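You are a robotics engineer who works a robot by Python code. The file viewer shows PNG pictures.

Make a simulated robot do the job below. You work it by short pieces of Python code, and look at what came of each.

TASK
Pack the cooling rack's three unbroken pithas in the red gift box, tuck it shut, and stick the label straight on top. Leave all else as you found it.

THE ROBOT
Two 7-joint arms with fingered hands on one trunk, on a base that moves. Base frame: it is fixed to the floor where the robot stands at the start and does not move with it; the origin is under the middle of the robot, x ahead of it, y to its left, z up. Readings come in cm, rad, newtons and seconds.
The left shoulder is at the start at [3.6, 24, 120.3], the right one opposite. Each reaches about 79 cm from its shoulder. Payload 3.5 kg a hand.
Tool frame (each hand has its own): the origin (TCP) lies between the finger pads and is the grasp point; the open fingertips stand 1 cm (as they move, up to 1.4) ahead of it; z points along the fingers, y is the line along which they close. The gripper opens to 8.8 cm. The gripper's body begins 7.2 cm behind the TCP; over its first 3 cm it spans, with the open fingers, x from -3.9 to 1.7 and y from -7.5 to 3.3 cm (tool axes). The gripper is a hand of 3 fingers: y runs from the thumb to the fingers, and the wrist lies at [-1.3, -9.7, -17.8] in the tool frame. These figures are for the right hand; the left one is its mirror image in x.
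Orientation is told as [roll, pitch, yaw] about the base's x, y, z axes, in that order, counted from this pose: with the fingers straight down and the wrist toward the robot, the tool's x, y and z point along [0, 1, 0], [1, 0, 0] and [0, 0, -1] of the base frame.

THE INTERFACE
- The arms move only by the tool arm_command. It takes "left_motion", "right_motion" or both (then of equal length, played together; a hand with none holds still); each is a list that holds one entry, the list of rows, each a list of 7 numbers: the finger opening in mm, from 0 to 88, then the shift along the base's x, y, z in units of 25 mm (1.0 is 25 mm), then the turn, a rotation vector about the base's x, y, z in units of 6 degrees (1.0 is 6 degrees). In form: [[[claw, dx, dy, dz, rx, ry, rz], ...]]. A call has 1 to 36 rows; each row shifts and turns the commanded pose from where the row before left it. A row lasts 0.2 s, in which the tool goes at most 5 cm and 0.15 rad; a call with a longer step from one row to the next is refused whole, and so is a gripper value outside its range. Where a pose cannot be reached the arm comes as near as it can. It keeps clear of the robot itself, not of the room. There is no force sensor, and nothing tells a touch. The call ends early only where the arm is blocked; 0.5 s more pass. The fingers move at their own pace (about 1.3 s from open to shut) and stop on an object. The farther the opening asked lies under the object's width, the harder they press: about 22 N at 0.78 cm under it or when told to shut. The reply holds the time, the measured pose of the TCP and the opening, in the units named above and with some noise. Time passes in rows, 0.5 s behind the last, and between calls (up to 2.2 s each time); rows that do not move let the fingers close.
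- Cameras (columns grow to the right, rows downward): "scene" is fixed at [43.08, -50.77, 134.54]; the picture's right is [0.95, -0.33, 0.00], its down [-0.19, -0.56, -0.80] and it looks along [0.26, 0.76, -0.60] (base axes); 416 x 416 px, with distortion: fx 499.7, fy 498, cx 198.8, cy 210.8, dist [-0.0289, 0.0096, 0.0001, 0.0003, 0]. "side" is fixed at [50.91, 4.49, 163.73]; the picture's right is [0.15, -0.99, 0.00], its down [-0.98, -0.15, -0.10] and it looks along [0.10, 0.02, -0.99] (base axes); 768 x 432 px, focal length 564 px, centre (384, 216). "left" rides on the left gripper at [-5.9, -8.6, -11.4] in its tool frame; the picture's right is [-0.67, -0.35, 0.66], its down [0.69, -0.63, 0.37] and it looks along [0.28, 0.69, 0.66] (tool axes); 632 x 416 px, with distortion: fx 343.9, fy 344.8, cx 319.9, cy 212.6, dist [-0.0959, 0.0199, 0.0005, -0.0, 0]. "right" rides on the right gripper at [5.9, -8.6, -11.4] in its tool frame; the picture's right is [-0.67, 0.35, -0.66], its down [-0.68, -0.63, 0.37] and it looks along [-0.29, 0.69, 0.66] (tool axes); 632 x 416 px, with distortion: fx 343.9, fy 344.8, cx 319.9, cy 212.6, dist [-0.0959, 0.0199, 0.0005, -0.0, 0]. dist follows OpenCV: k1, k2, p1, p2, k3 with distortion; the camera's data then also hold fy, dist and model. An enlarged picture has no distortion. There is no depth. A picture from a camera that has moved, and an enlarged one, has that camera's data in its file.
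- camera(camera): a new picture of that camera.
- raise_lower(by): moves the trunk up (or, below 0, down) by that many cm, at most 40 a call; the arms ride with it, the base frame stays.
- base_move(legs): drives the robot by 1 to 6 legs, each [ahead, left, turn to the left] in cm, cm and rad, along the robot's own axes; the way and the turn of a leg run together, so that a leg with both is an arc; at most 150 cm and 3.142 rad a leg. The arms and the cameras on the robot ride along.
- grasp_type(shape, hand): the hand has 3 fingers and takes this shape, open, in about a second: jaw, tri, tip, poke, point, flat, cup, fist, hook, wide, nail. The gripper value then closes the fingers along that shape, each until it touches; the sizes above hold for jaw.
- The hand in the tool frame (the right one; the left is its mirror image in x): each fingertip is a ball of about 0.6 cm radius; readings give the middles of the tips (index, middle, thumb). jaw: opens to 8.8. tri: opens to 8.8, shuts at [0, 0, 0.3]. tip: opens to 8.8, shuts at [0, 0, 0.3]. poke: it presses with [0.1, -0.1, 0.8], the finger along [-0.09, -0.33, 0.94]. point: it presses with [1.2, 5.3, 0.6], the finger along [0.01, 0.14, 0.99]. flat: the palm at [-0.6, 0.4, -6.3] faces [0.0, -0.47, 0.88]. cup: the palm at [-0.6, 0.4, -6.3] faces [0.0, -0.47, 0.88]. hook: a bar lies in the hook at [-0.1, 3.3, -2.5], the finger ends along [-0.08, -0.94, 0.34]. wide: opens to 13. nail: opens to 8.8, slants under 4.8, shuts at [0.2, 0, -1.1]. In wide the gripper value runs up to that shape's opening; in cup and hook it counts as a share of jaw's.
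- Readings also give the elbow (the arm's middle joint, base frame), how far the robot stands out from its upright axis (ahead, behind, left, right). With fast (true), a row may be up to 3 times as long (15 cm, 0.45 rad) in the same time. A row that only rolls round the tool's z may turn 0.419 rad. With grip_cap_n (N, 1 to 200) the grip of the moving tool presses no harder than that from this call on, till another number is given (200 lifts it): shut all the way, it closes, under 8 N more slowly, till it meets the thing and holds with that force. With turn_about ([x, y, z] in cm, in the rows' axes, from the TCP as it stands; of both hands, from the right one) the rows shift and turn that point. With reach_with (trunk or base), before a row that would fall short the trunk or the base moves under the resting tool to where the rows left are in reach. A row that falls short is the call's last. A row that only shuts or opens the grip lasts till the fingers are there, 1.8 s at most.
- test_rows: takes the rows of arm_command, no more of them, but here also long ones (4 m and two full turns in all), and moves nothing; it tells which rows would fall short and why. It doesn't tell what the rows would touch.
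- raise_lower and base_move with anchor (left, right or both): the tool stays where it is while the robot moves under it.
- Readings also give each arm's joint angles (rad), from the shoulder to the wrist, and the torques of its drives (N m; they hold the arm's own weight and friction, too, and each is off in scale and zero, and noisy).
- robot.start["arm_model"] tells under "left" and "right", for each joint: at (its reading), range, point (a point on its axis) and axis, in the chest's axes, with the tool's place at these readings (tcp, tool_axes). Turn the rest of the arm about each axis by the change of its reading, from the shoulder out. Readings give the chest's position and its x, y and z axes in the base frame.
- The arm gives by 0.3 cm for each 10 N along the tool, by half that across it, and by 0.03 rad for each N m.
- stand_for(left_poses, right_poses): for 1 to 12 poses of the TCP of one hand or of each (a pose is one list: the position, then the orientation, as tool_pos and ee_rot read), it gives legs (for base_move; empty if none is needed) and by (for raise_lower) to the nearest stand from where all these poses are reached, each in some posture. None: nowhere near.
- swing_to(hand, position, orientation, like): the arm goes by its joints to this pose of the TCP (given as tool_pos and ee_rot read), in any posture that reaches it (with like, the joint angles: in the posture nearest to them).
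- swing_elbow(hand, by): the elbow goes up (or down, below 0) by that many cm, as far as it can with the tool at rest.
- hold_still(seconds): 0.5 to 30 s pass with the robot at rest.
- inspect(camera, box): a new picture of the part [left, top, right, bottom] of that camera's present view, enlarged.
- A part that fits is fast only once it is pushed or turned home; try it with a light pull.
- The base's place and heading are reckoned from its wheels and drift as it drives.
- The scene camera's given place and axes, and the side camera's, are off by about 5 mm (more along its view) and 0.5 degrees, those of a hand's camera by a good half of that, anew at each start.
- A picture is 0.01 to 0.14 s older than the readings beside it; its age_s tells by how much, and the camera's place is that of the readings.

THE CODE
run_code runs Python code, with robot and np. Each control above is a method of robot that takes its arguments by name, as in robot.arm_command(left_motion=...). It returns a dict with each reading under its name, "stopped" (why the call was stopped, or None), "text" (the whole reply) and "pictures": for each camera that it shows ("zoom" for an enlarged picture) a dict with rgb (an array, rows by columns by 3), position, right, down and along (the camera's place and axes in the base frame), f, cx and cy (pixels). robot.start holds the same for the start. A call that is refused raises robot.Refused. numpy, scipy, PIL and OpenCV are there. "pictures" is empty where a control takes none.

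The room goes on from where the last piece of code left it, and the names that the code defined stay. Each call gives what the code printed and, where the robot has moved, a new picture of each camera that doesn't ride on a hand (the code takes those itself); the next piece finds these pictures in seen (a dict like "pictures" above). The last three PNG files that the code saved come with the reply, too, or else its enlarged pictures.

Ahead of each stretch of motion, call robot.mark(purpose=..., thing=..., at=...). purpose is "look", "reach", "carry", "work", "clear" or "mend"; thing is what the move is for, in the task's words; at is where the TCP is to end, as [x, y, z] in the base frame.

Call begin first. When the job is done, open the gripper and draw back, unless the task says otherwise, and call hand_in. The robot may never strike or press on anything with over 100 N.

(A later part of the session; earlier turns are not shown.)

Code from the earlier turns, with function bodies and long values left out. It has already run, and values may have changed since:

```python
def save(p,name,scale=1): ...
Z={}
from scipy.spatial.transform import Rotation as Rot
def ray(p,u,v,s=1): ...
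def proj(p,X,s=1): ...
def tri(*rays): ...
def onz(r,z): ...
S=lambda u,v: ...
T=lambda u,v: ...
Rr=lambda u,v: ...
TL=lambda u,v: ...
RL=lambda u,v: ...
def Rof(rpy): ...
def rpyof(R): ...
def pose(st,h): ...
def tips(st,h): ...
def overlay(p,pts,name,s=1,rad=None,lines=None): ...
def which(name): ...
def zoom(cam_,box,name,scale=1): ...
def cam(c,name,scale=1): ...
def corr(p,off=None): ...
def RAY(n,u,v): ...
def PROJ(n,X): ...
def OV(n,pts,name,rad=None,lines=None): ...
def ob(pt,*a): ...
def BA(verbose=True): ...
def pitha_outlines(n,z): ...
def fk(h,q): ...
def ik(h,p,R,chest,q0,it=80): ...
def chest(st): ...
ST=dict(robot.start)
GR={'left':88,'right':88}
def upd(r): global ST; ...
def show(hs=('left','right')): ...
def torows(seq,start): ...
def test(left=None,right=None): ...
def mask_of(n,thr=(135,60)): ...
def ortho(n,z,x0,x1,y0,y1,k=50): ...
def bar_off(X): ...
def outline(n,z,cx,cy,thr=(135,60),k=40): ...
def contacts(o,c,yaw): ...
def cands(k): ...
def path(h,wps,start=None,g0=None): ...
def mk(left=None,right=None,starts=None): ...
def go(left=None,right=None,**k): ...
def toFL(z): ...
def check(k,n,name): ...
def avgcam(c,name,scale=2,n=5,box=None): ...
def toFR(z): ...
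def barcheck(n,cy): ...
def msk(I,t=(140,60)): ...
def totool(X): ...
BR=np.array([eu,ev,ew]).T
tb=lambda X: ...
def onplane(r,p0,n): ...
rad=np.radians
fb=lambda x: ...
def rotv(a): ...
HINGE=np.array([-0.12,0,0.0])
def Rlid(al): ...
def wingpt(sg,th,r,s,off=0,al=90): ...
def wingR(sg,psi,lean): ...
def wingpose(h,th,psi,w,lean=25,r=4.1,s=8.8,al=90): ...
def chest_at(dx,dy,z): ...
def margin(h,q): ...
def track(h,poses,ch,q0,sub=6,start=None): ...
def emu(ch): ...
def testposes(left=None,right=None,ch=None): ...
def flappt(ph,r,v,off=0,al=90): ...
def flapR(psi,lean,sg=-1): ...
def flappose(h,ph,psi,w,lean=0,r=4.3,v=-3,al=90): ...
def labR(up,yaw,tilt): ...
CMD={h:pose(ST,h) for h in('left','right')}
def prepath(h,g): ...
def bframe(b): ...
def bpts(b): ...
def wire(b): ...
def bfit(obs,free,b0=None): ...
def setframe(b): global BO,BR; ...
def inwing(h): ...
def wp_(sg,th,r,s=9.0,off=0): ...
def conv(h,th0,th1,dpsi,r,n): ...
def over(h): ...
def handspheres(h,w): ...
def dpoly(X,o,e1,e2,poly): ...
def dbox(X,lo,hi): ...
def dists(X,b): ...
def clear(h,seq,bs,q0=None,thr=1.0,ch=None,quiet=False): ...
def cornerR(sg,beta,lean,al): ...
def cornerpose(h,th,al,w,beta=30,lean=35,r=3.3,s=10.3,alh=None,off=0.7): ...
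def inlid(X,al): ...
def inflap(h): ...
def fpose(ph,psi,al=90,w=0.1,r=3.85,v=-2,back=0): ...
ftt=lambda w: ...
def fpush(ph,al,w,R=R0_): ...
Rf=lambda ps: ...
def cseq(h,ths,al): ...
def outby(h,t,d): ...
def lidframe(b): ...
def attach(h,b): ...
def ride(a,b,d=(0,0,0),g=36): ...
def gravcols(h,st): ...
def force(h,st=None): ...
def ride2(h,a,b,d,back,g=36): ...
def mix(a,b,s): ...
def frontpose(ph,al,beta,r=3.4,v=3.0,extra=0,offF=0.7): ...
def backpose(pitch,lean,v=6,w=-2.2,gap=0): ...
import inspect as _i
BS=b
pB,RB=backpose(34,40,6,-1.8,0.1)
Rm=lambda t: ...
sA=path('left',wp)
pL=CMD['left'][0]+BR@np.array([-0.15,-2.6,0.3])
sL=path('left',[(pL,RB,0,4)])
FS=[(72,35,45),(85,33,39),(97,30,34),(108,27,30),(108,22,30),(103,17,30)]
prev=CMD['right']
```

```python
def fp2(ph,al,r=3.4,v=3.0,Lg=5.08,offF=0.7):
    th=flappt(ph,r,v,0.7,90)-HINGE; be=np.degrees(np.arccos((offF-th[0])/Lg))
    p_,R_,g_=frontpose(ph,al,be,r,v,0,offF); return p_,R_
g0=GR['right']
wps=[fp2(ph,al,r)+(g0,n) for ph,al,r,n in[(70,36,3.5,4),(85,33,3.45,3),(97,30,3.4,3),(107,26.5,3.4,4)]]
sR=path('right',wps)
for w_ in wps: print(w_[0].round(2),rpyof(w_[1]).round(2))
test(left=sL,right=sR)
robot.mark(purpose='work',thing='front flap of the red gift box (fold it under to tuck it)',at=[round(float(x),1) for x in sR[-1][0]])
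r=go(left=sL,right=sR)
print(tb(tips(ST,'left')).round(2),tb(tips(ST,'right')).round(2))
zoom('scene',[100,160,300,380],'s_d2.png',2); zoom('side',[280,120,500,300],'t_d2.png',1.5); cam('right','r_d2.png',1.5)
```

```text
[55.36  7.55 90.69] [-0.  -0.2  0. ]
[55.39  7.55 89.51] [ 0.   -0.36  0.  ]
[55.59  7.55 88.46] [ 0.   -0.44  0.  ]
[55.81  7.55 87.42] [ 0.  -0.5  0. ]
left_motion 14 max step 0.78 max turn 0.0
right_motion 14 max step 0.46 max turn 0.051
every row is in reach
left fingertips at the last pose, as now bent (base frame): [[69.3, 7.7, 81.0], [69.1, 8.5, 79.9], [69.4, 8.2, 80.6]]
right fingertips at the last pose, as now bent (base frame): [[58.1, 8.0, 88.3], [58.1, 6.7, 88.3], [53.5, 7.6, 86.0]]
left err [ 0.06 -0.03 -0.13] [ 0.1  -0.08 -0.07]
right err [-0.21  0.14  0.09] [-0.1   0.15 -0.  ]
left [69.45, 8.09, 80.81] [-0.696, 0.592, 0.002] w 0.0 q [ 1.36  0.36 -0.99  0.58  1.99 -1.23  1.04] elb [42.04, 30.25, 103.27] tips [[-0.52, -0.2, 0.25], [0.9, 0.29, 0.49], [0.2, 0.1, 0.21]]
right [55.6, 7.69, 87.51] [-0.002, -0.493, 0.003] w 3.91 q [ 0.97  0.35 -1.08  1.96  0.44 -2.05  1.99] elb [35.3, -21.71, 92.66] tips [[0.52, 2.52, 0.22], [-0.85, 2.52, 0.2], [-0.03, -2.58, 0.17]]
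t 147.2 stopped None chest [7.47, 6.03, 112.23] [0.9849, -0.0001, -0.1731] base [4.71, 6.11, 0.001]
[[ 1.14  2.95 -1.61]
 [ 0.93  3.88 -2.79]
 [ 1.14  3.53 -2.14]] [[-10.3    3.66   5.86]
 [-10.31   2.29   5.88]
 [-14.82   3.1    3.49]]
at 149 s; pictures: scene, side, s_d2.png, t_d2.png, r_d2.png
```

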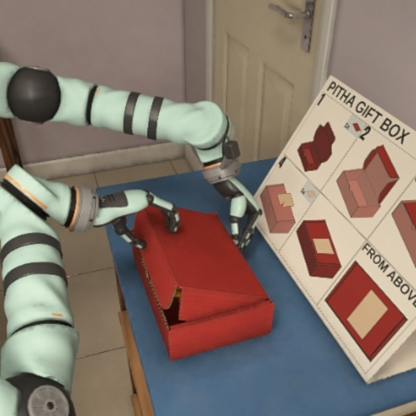

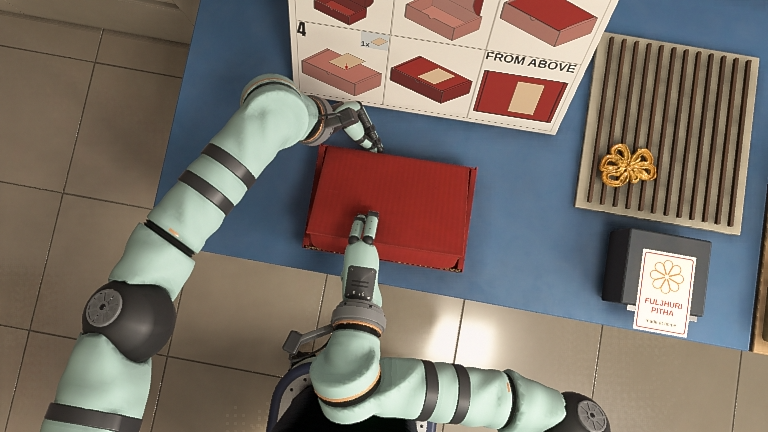

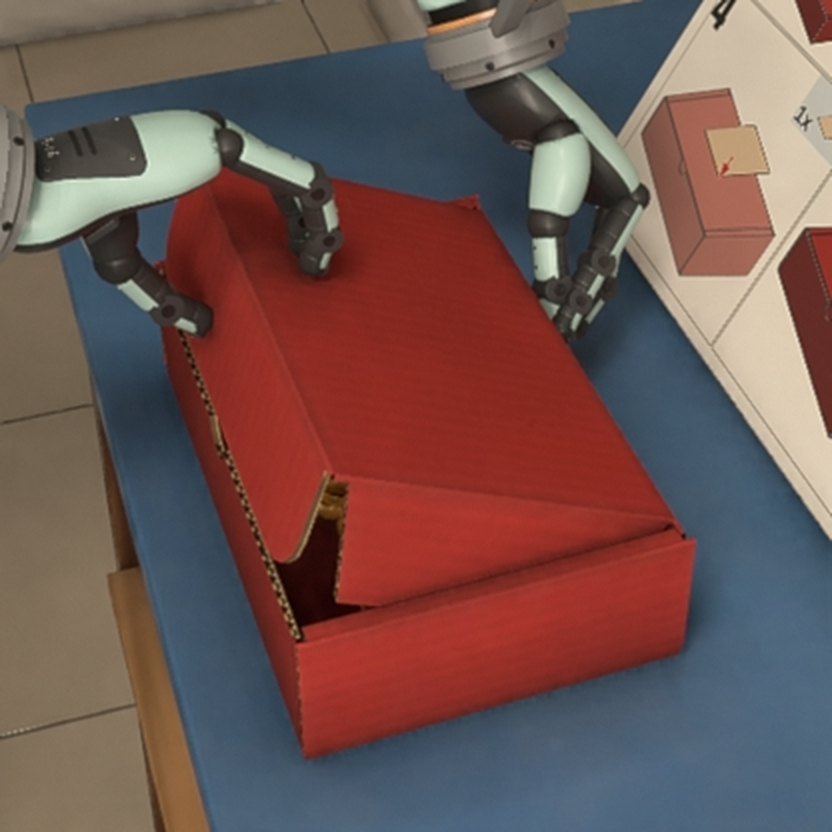

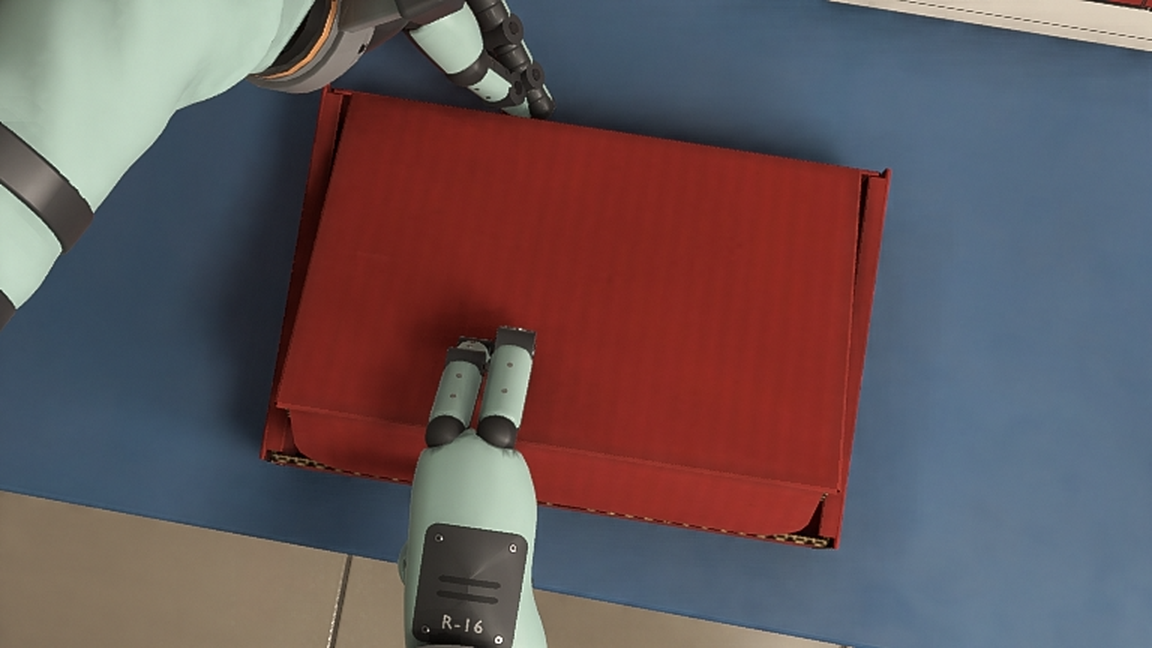

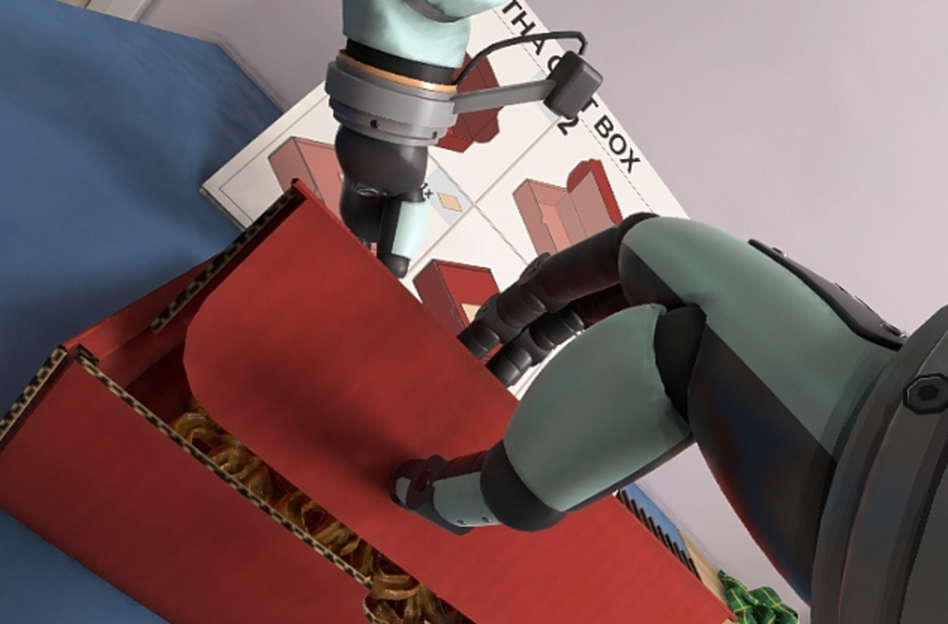

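```python
obs=[('lidL','t_d2.png',277,405),('lidR','t_d2.png',838,489),('FLT','t_d2.png',261,458),('FRT','t_d2.png',838,548),('BLT','t_d2.png',325,87),('BRT','t_d2.png',889,170),
('FRT','s_d2.png',299,643),('FRB','s_d2.png',305,758),('BRT','s_d2.png',696,541),('BRB','s_d2.png',682,650),('BLT','s_d2.png',476,196),('lidR','s_d2.png',333,474),('wingR','s_d2.png',337,601),('flapR','s_d2.png',275,560),
('lidL','r_d2.png',297,182),('wingL','r_d2.png',155,329),('FLT','r_d2.png',59,346)]
b=bfit(obs,['x','y','yaw','al','wl','wr','fl'],dict(BS,al=26.5,fl=105))
OV('s_d2.png',[],'o1.png',lines=wire(b)); OV('t_d2.png',[],'o2.png',lines=wire(b)); OV('r_d2.png',[],'o3.png',lines=wire(b))
print(flappt(b['fl'],5.6,0,0.15,b['al']))
```

```text
{'x': 68.33, 'y': 4.53, 'z': 82.65, 'yaw': -0.06, 'pit': 0.0, 'rol': 0.0, 'al': 26.17, 'wl': 87.84, 'wr': 86.66, 'fl': 94.6}
[('lidL', 't_d2.png', 0.18), ('lidR', 't_d2.png', 0.09), ('FLT', 't_d2.png', 0.09), ('FRT', 't_d2.png', 0.13), ('BLT', 't_d2.png', 0.05), ('BRT', 't_d2.png', 0.16), ('FRT', 's_d2.png', 0.02), ('FRB', 's_d2.png', 0.09), ('BRT', 's_d2.png', 0.26), ('BRB', 's_d2.png', 0.21), ('BLT', 's_d2.png', 0.09), ('lidR', 's_d2.png', 0.13), ('wingR', 's_d2.png', 0.07), ('flapR', 's_d2.png', 0.2), ('lidL', 'r_d2.png', 0.04), ('wingL', 'r_d2.png', 0.06), ('FLT', 'r_d2.png', 0.14)]
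[-15.51   0.     1.33]
at 149 s; pictures: o1.png, o2.png, o3.png
```

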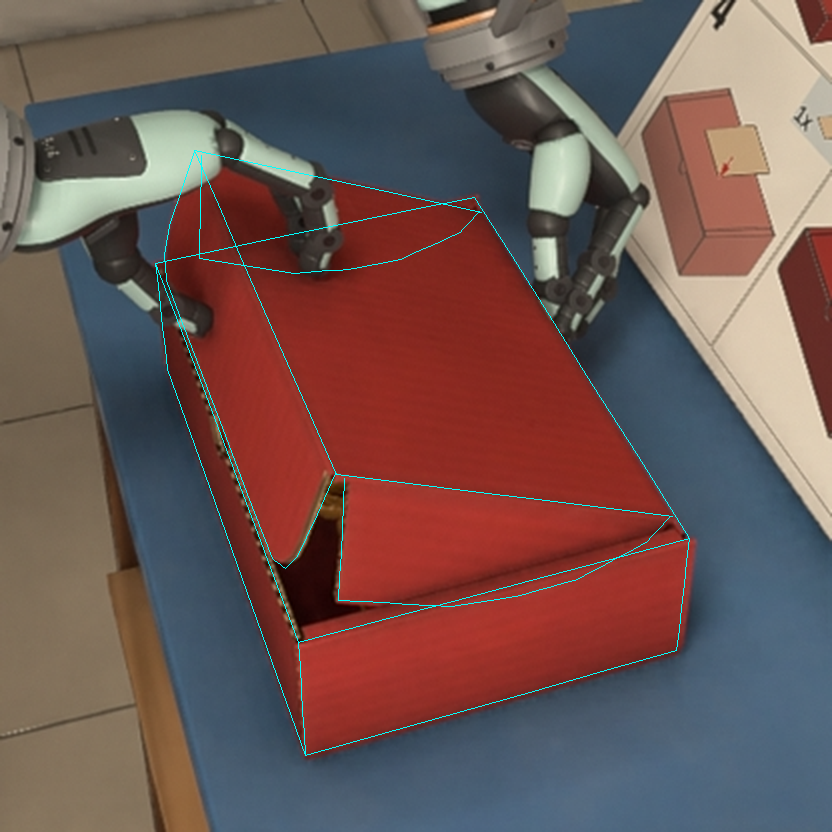

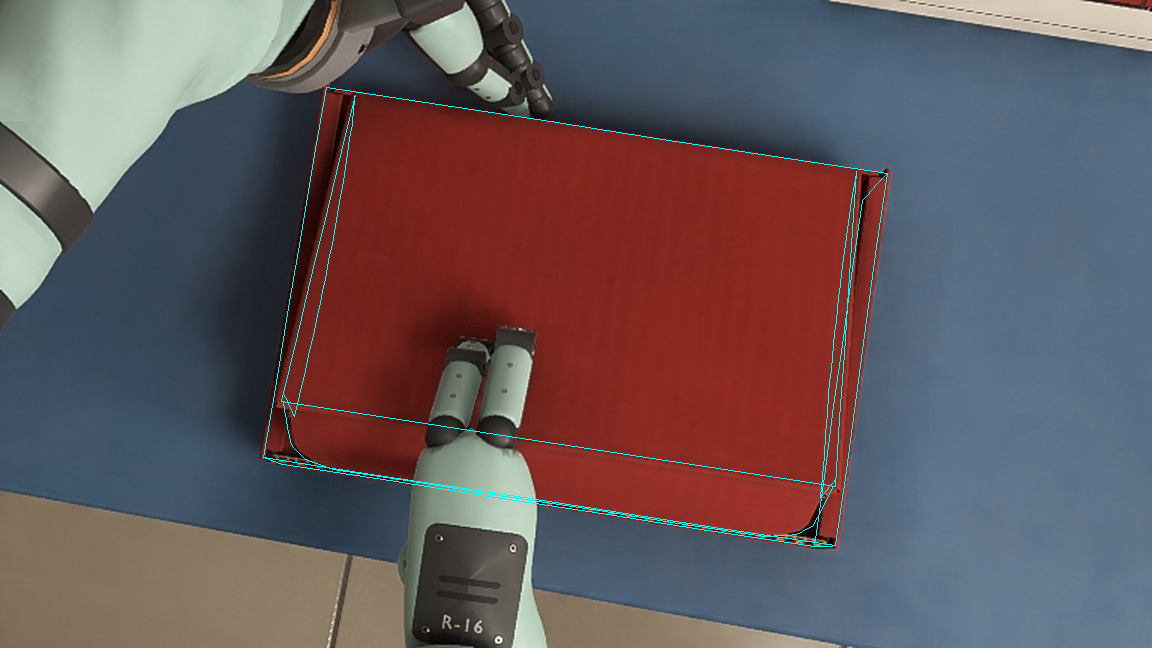

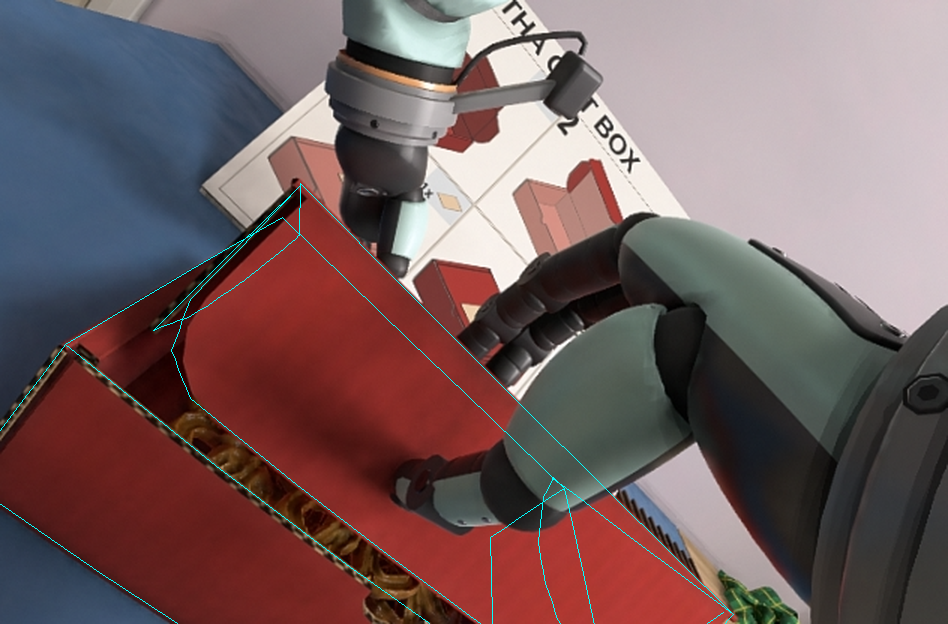

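```python
zoom('side',[295,225,365,275],'t_d3.png',1.5); zoom('side',[405,240,475,290],'t_d4.png',1.5); zoom('scene',[140,265,210,335],'s_d3.png',2)
```

```text
at 152 s; pictures: t_d3.png, t_d4.png, s_d3.png
```

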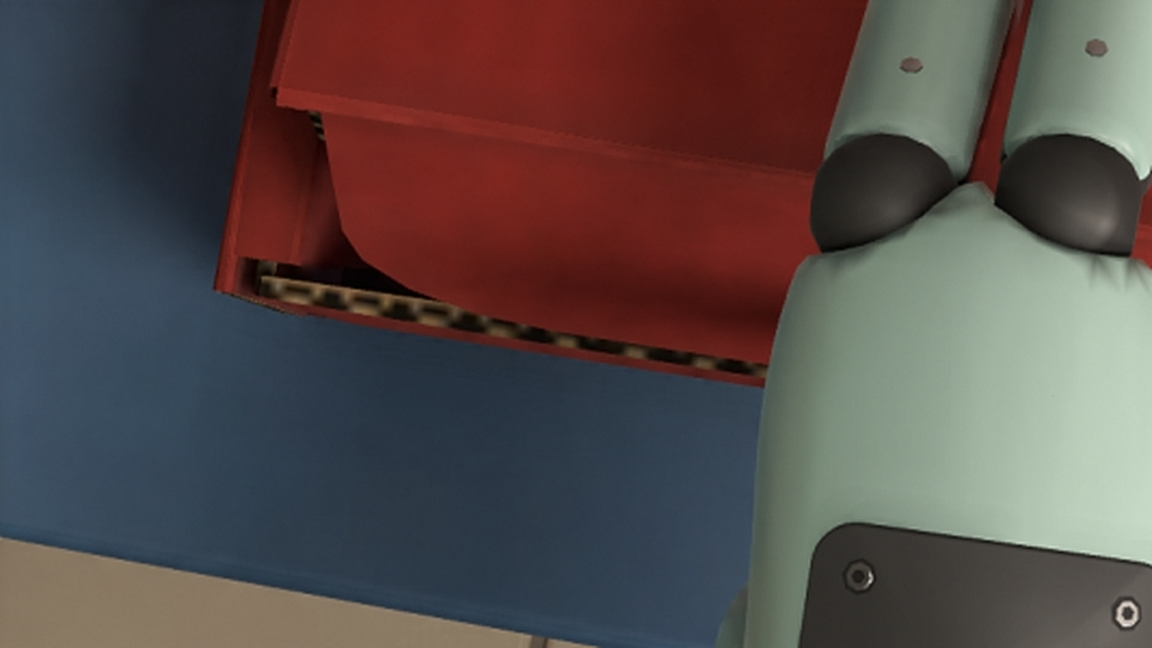

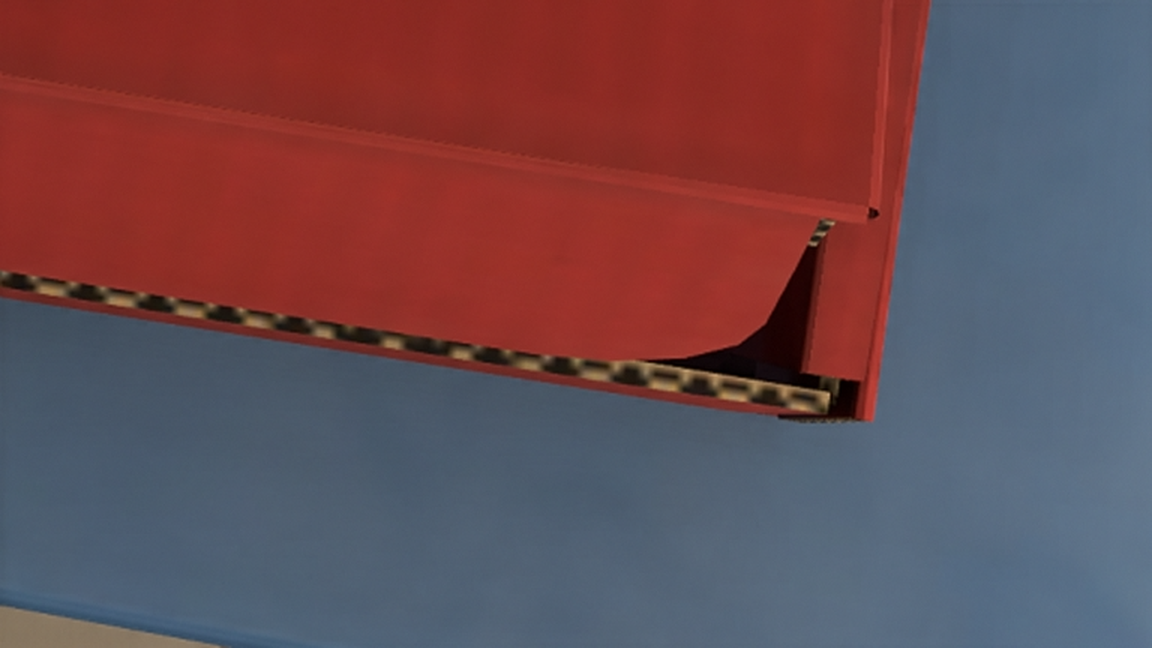

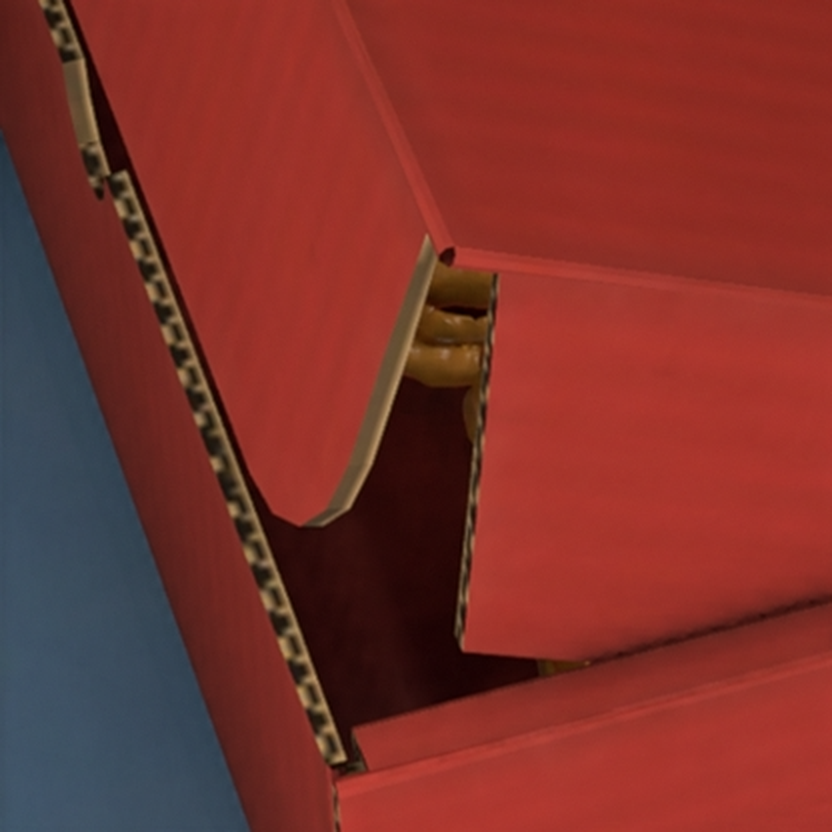

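```python
wps=[fp2(ph,al,r)+(g0,n) for ph,al,r,n in[(113,25.5,3.4,2),(115,23.5,3.4,2)]]
sR=path('right',wps)
for w_ in wps: print(w_[0].round(2),rpyof(w_[1]).round(2))
r=go(right=sR)
print(tb(tips(ST,'left')).round(2),tb(tips(ST,'right')).round(2))
zoom('side',[295,225,365,275],'t_d5.png',1.2); zoom('side',[405,240,475,290],'t_d6.png',1.2); zoom('scene',[140,265,210,335],'s_d4.png',1.6)
```

```text
[56.1   7.55 87.06] [ 0.  -0.5  0. ]
[56.08  7.55 86.59] [ 0.   -0.52  0.  ]
right err [-0.23  0.25  0.24] [-0.35 -0.14  0.31]
right [55.85, 7.8, 86.83] [-0.007, -0.524, 0.011] w 3.84 q [ 0.97  0.36 -1.11  1.94  0.38 -2.01  2.  ] elb [35.13, -21.9, 92.79] tips [[0.52, 2.52, 0.22], [-0.95, 2.53, 0.33], [-0.03, -2.58, 0.17]]
t 155.3 stopped None chest [7.45, 6.02, 112.23] [0.9849, -0.0002, -0.1729] base [4.7, 6.11, 0.001]
[[ 1.24  2.97 -1.56]
 [ 1.05  3.86 -2.92]
 [ 1.13  3.53 -2.13]] [[-10.09   3.78   5.25]
 [-10.02   2.31   5.17]
 [-14.53   3.2    2.74]]
at 157 s; pictures: scene, side, t_d5.png, t_d6.png, s_d4.png
```

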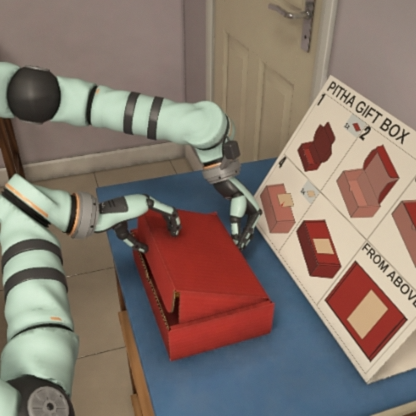

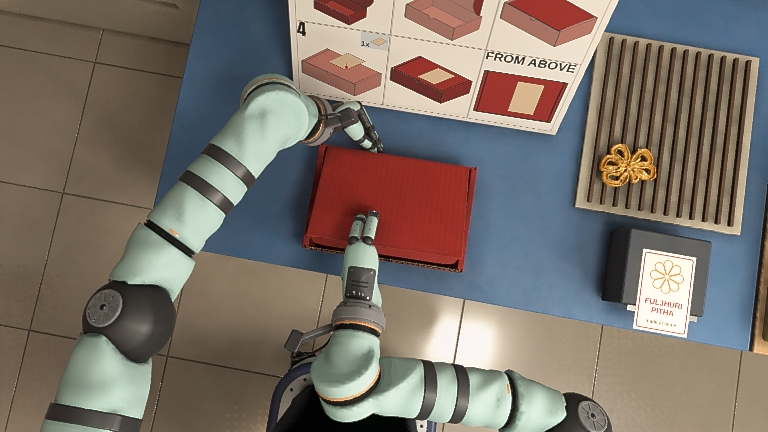

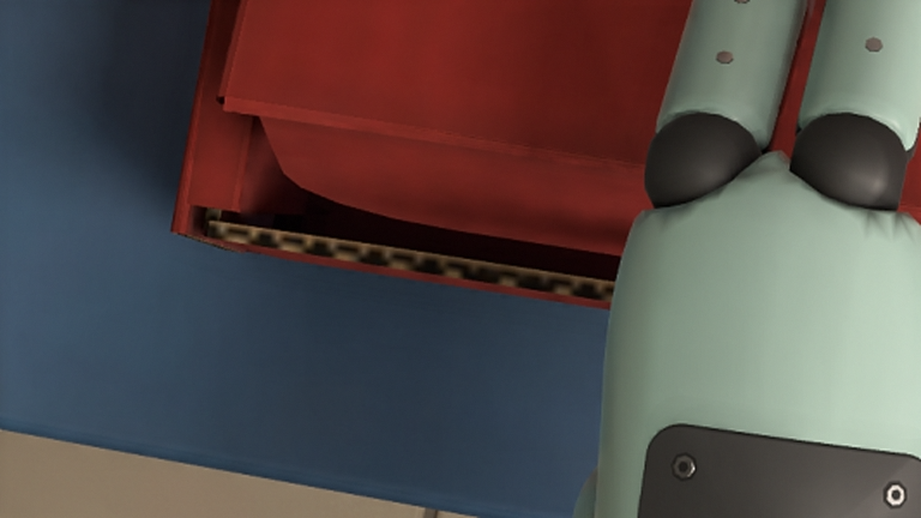

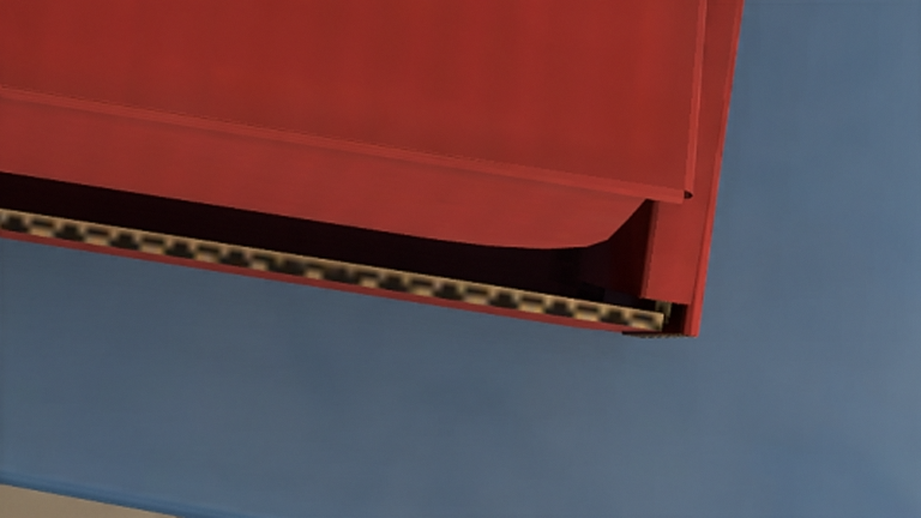

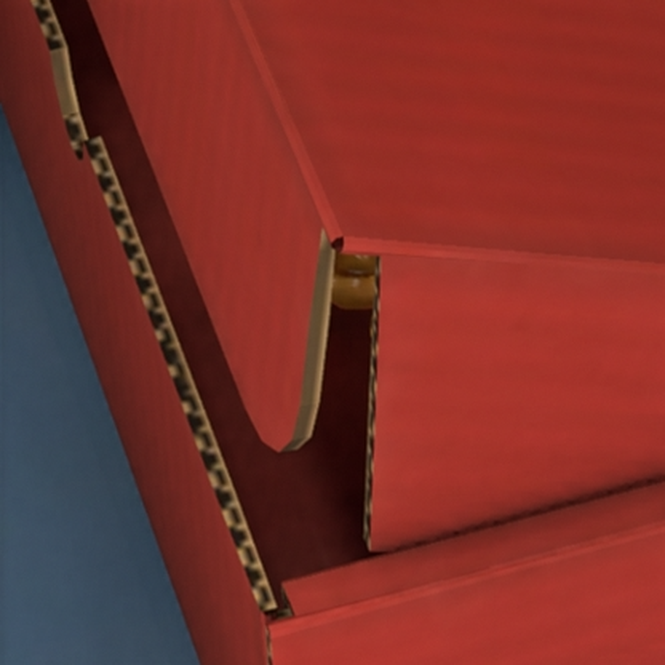

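```python
def fp3(al,e,s,off=0.7,v=3.0,Lg=5.08):
    y=np.array([np.cos(rad(e)),0,np.sin(rad(e))]); z=np.array([np.sin(rad(e)),0,-np.cos(rad(e))]); R=np.array([np.cross(y,z),y,z]).T
    f_=HINGE+Rlid(al)@np.array([off,v,s]); return fb(f_-R@np.array([0,Lg/2,0.27])),BR@R
pc,Rc=CMD['right']; print(inlid(pc+Rc@np.array([0,2.54,0.27]),23.5),rpyof(Rc))
w1=fp2(113,20); w2=fp2(111,17)
for w_,al in((w1,20),(w2,17)): print(w_[0],rpyof(w_[1]),inlid(w_[0]+w_[1]@np.array([0,2.54,0.27]),al))
wps=[w1+(g0,3),w2+(g0,2),fp3(13.5,23,11.3)+(g0,3),fp3(7,12,11.3)+(g0,3),fp3(0,4,11.3,0.62)+(g0,5)]
sR=path('right',wps)
als=np.interp(np.arange(1,17),[0,3,5,8,11,16],[23.5,20,17,13.5,7,0])
for (p_,R_,g_) in sR: print(tb(p_+R_@np.array([0,2.54,0.27])).round(2),tb(p_+R_@np.array([0,-2.54,0.2])).round(2))
clear('right',sR,[dict(BS,al=a,fl=110 if a>15 else 97) for a in als],thr=0.8)
test(right=sR)
```

```text
[ 0.7   3.   10.87] [-0.   -0.52  0.  ]
[55.73  7.55 85.89] [-0.   -0.59  0.  ] [ 0.7   3.   11.02]
[55.45  7.55 85.26] [ 0.   -0.65  0.  ] [ 0.7   3.   11.17]
[-9.89  3.    4.91] [-14.27   3.     2.33]
[-10.06   3.     4.68] [-14.38   3.     2.  ]
[-10.24   3.     4.43] [-14.49   3.     1.65]
[-10.41   3.     4.12] [-14.58   3.     1.22]
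[-10.6    3.     3.94] [-14.68   3.     0.91]
[-10.69   3.     3.73] [-15.01   3.     1.06]
[-10.82   3.     3.53] [-15.35   3.     1.23]
[-10.94   3.     3.32] [-15.65   3.     1.4 ]
[-11.06   3.     3.  ] [-15.88   3.     1.39]
[-11.18   3.     2.53] [-16.09   3.     1.23]
[-11.25   3.     2.07] [-16.23   3.     1.08]
[-11.3    3.     1.73] [-16.31   3.     0.89]
[-11.35   3.     1.37] [-16.38   3.     0.66]
[-11.38   3.     1.03] [-16.43   3.     0.47]
[-11.41   3.     0.77] [-16.47   3.     0.34]
[-11.42   3.     0.62] [-16.49   3.     0.34]
right ikerr 0.02 margin 0.59 elbow [ 34.93 -19.75  91.51] {'idx_tip/lid': (-0.31, 13), 'idx/lid': (0.14, 3), 'mid_tip/lid': (-0.31, 13), 'mid/lid': (0.16, 14), 'th_tip/flap': (-0.37, 0), 'th/flap': (-0.0, 0), 'th_tip/front': (0.39, 4), 'th/front': (0.74, 4)}
right_motion 16 max step 0.4 max turn 0.083
every row is in reach
right fingertips at the last pose, as now bent (base frame): [[56.7, 8.1, 83.1], [56.7, 6.6, 83.2], [51.6, 7.6, 82.9]]
at 159 s; pictures: scene, side
```

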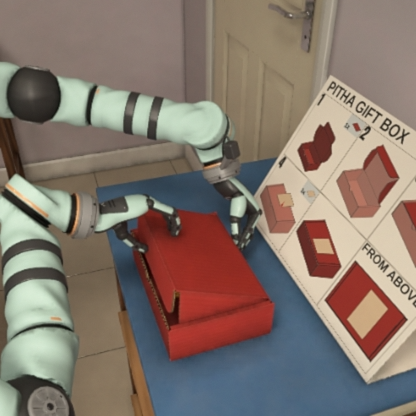

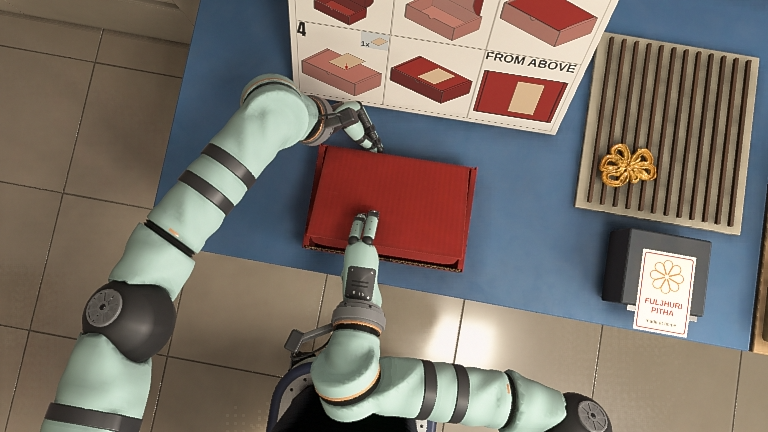

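```python
for n,o in(('t_f3.png','o1.png'),('t_c0.png','o2.png'),('t_c1.png','o3.png')): save(Z[n],o,1.5)
```

```text
at 159 s; pictures: o1.png, o2.png, o3.png
```

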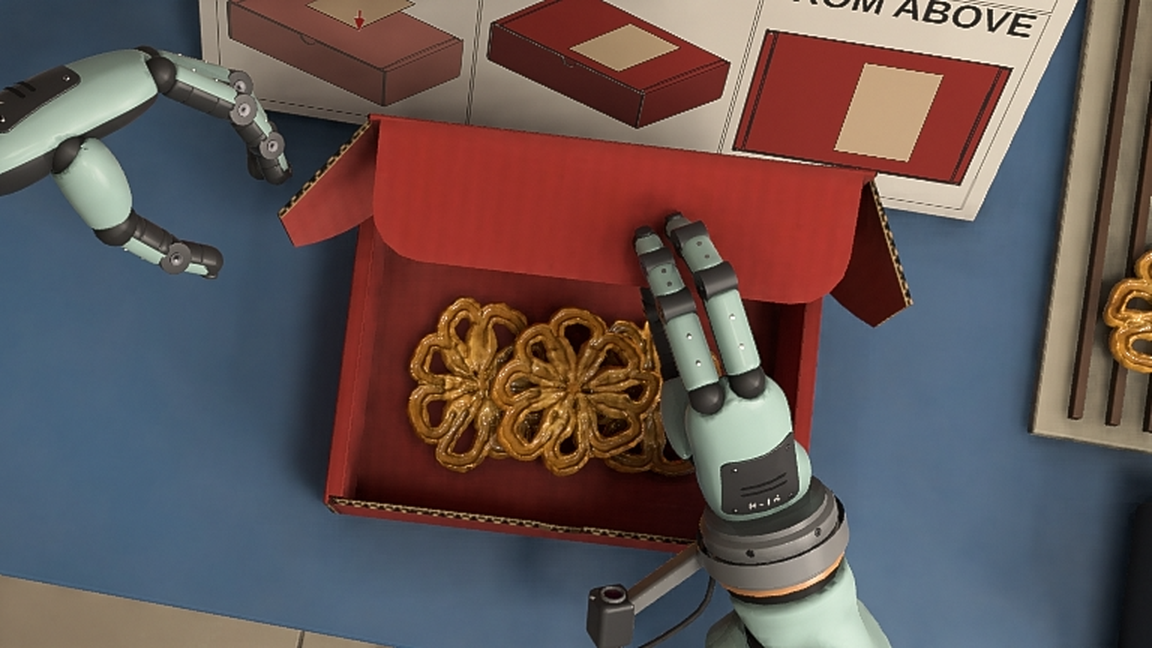

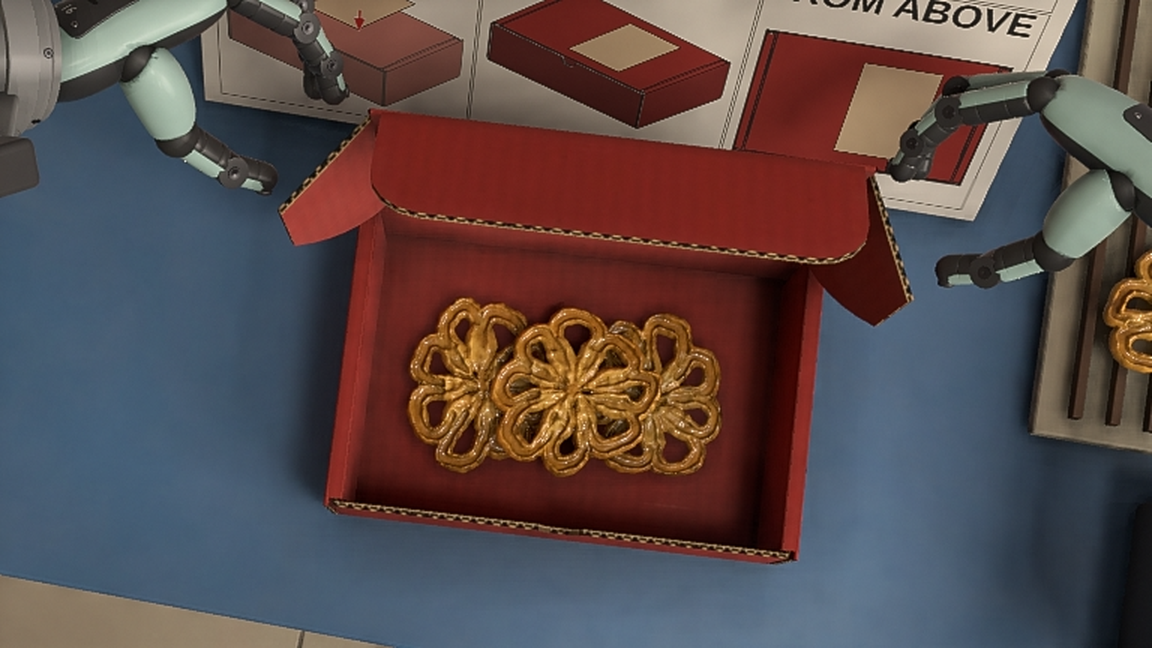

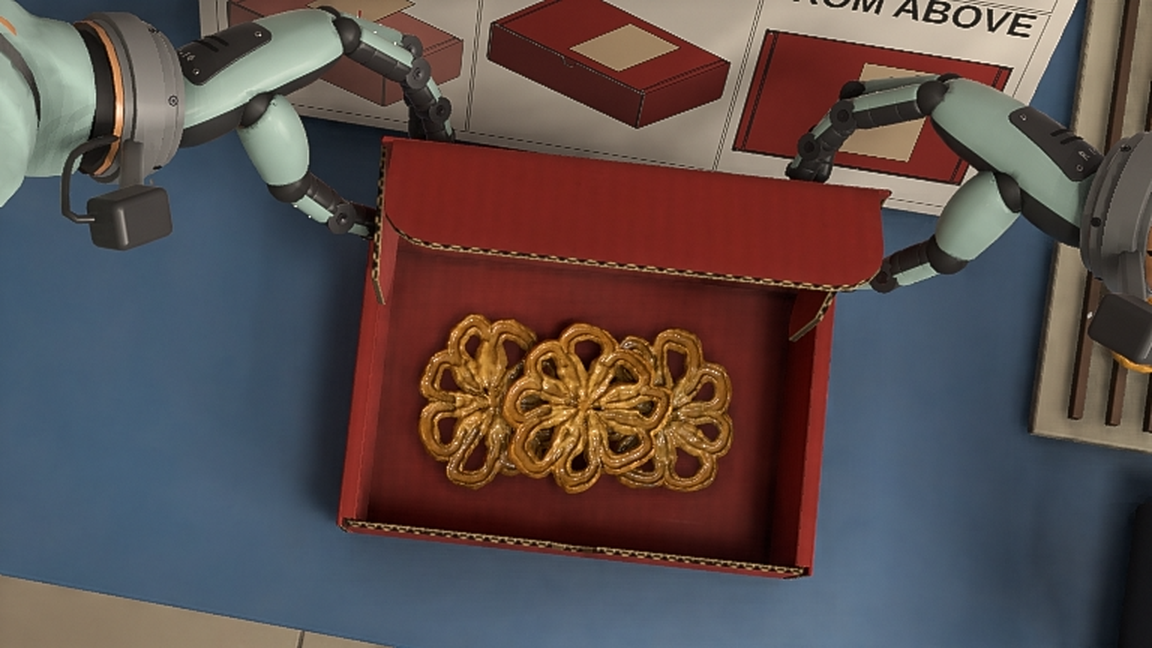

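```python
robot.mark(purpose='work',thing='lid of the red gift box (tuck the flap in and press it shut)',at=[round(float(x),1) for x in sR[-1][0]])
r=go(right=sR)
print(tb(tips(ST,'left')).round(2),tb(tips(ST,'right')).round(2)); print(force('right')[0])
zoom('scene',[110,190,300,380],'s_d5.png',2); zoom('side',[280,120,500,300],'t_d7.png',1.5); cam('right','r_d3.png',1.5)
```

```text
right err [-0.22  0.18  0.02] [-0.29 -0.07 -0.08]
right [54.04, 7.73, 83.38] [-0.005, -0.071, 0.001] w 3.56 q [ 0.94  0.27 -0.89  1.84  0.86 -2.14  1.89] elb [35.04, -19.67, 91.5] tips [[0.52, 2.58, 0.43], [-0.99, 2.34, 0.3], [0.01, -2.53, 0.32]]
t 162.5 stopped None chest [7.51, 6.05, 112.22] [0.9848, -0.0002, -0.1736] base [4.71, 6.11, 0.001]
[[ 1.25  2.92 -1.83]
 [ 0.95  3.91 -2.97]
 [ 0.97  3.47 -2.13]] [[-11.58   3.69   0.48]
 [-11.83   2.19   0.6 ]
 [-16.69   3.19   0.23]]
[ 0.09  0.06 -4.25]
at 164 s; pictures: scene, side, s_d5.png, t_d7.png, r_d3.png
```

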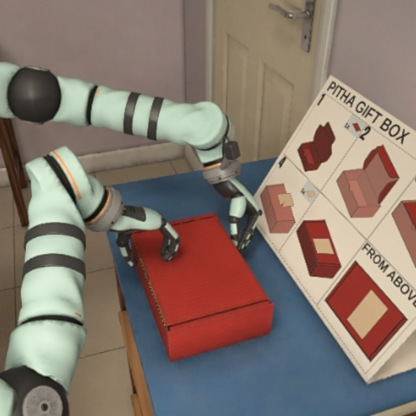

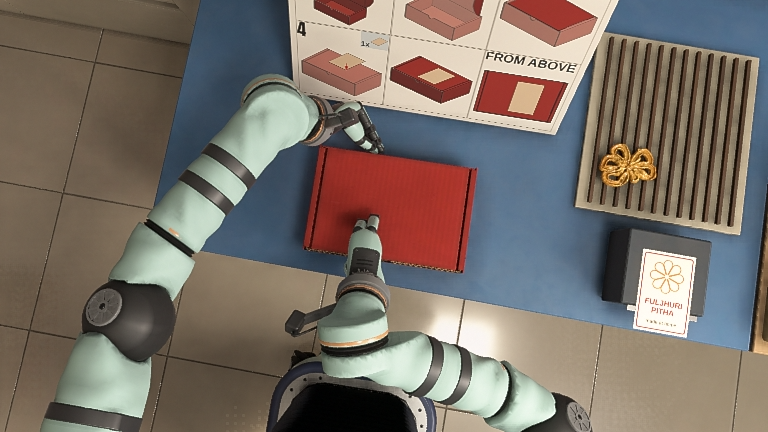

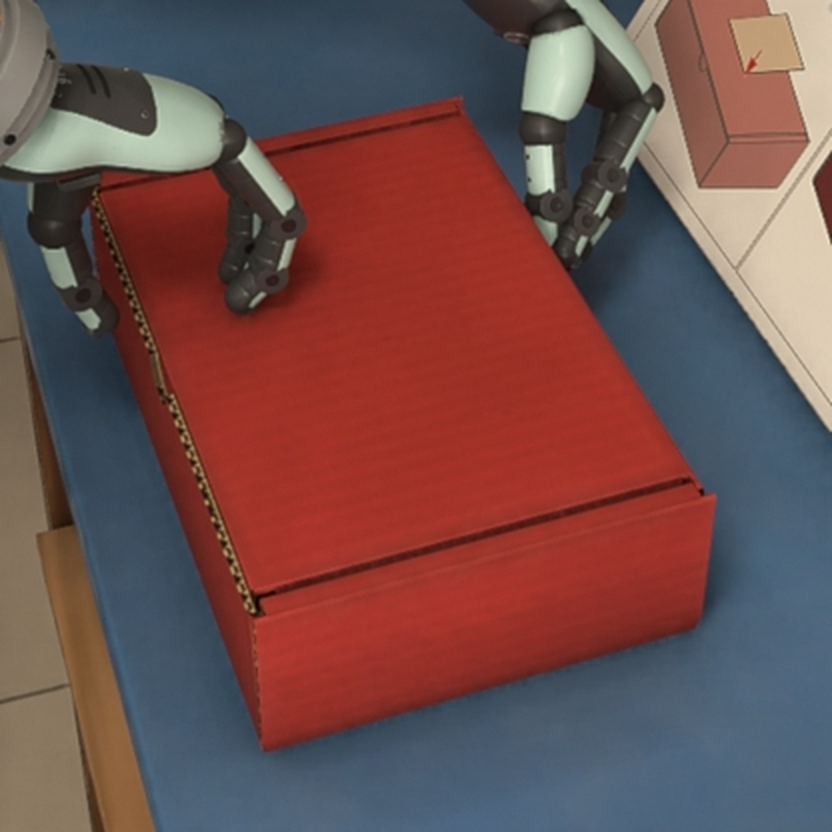

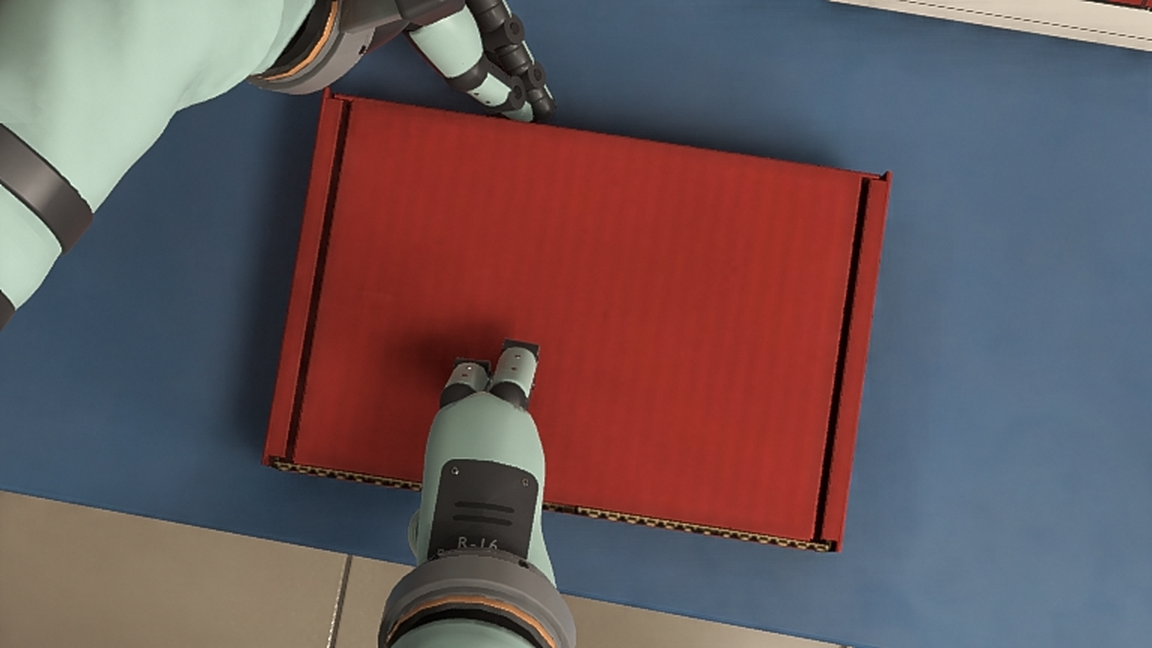

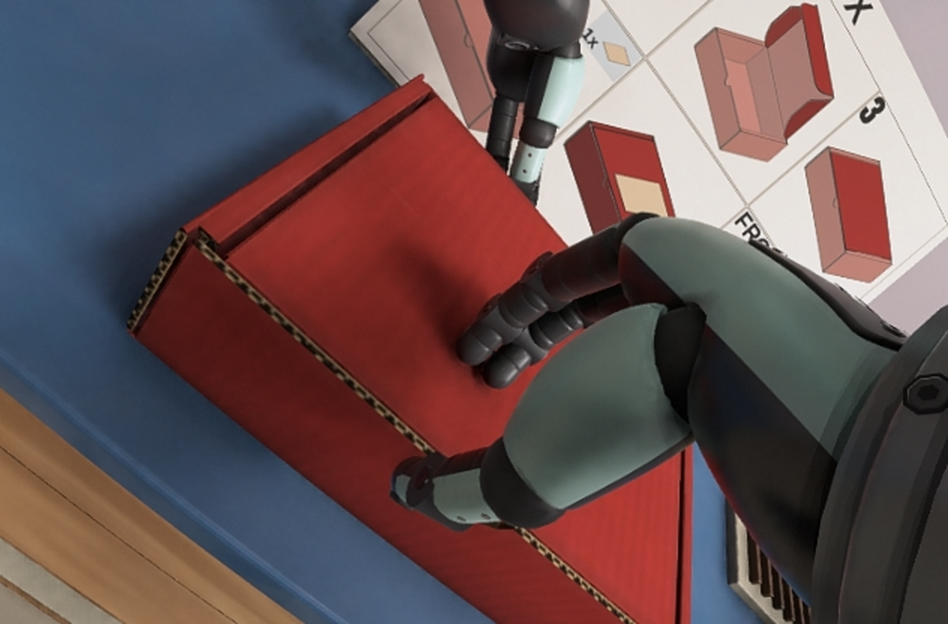

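```python
zoom('side',[585,215,735,350],'t_lab2.png',1.6); zoom('side',[455,35,585,140],'t_card2.png',1.4); zoom('scene',[310,245,416,385],'s_card2.png',2)
print([k for k in Z if Z[k]['cam']!='side'])
```

```text
['s_box.png', 'l0.png', 'r0.png', 's_card2.png', 'r_card.png', 'r_label.png', 's_rh.png', 's0', 'r_p.png', 's_left.png', 'r1.png', 'r1_nr.png', 'r1_far.png', 's_lh1.png', 'r2.png', 'r2_nr.png', 'r2_bars.png', 'r3.png', 'r4.png', 'r4_nr.png', 'r5.png', 'r6.png', 'r7.png', 'r8.png', 'r9.png', 'r10.png', 'r10b.png', 'r11.png', 'r12.png', 'r13.png', 'r14.png', 'r15.png', 'r16.png', 'r17.png', 'r18.png', 'r19.png', 'r20.png', 'r21.png', 'r22.png', 'r23.png', 's_2.png', 'r24.png', 'r25.png', 'l25.png', 'r26.png', 's_w1.png', 'l26.png', 's_w2.png', 'l27.png', 's_w3.png', 's_w4.png', 'l28.png', 'r28.png', 's_f0.png', 'r29.png', 'l30.png', 'r30.png', 's_f1.png', 'l31.png', 's_f2.png', 'l32.png', 's_f3.png', 'l33.png', 'r33.png', 'l34.png', 'r34.png', 'l35.png', 'r35.png', 'l35z.png', 'l36.png', 'r36.png', 'l37.png', 'r37.png', 'l38.png', 's_c5.png', 's_d0.png', 's_d1.png', 'r_d1.png', 'l_d1.png', 's_d2.png', 'r_d2.png', 's_d3.png', 's_d4.png', 's_d5.png', 'r_d3.png']
at 167 s; pictures: t_lab2.png, t_card2.png, s_card2.png
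```

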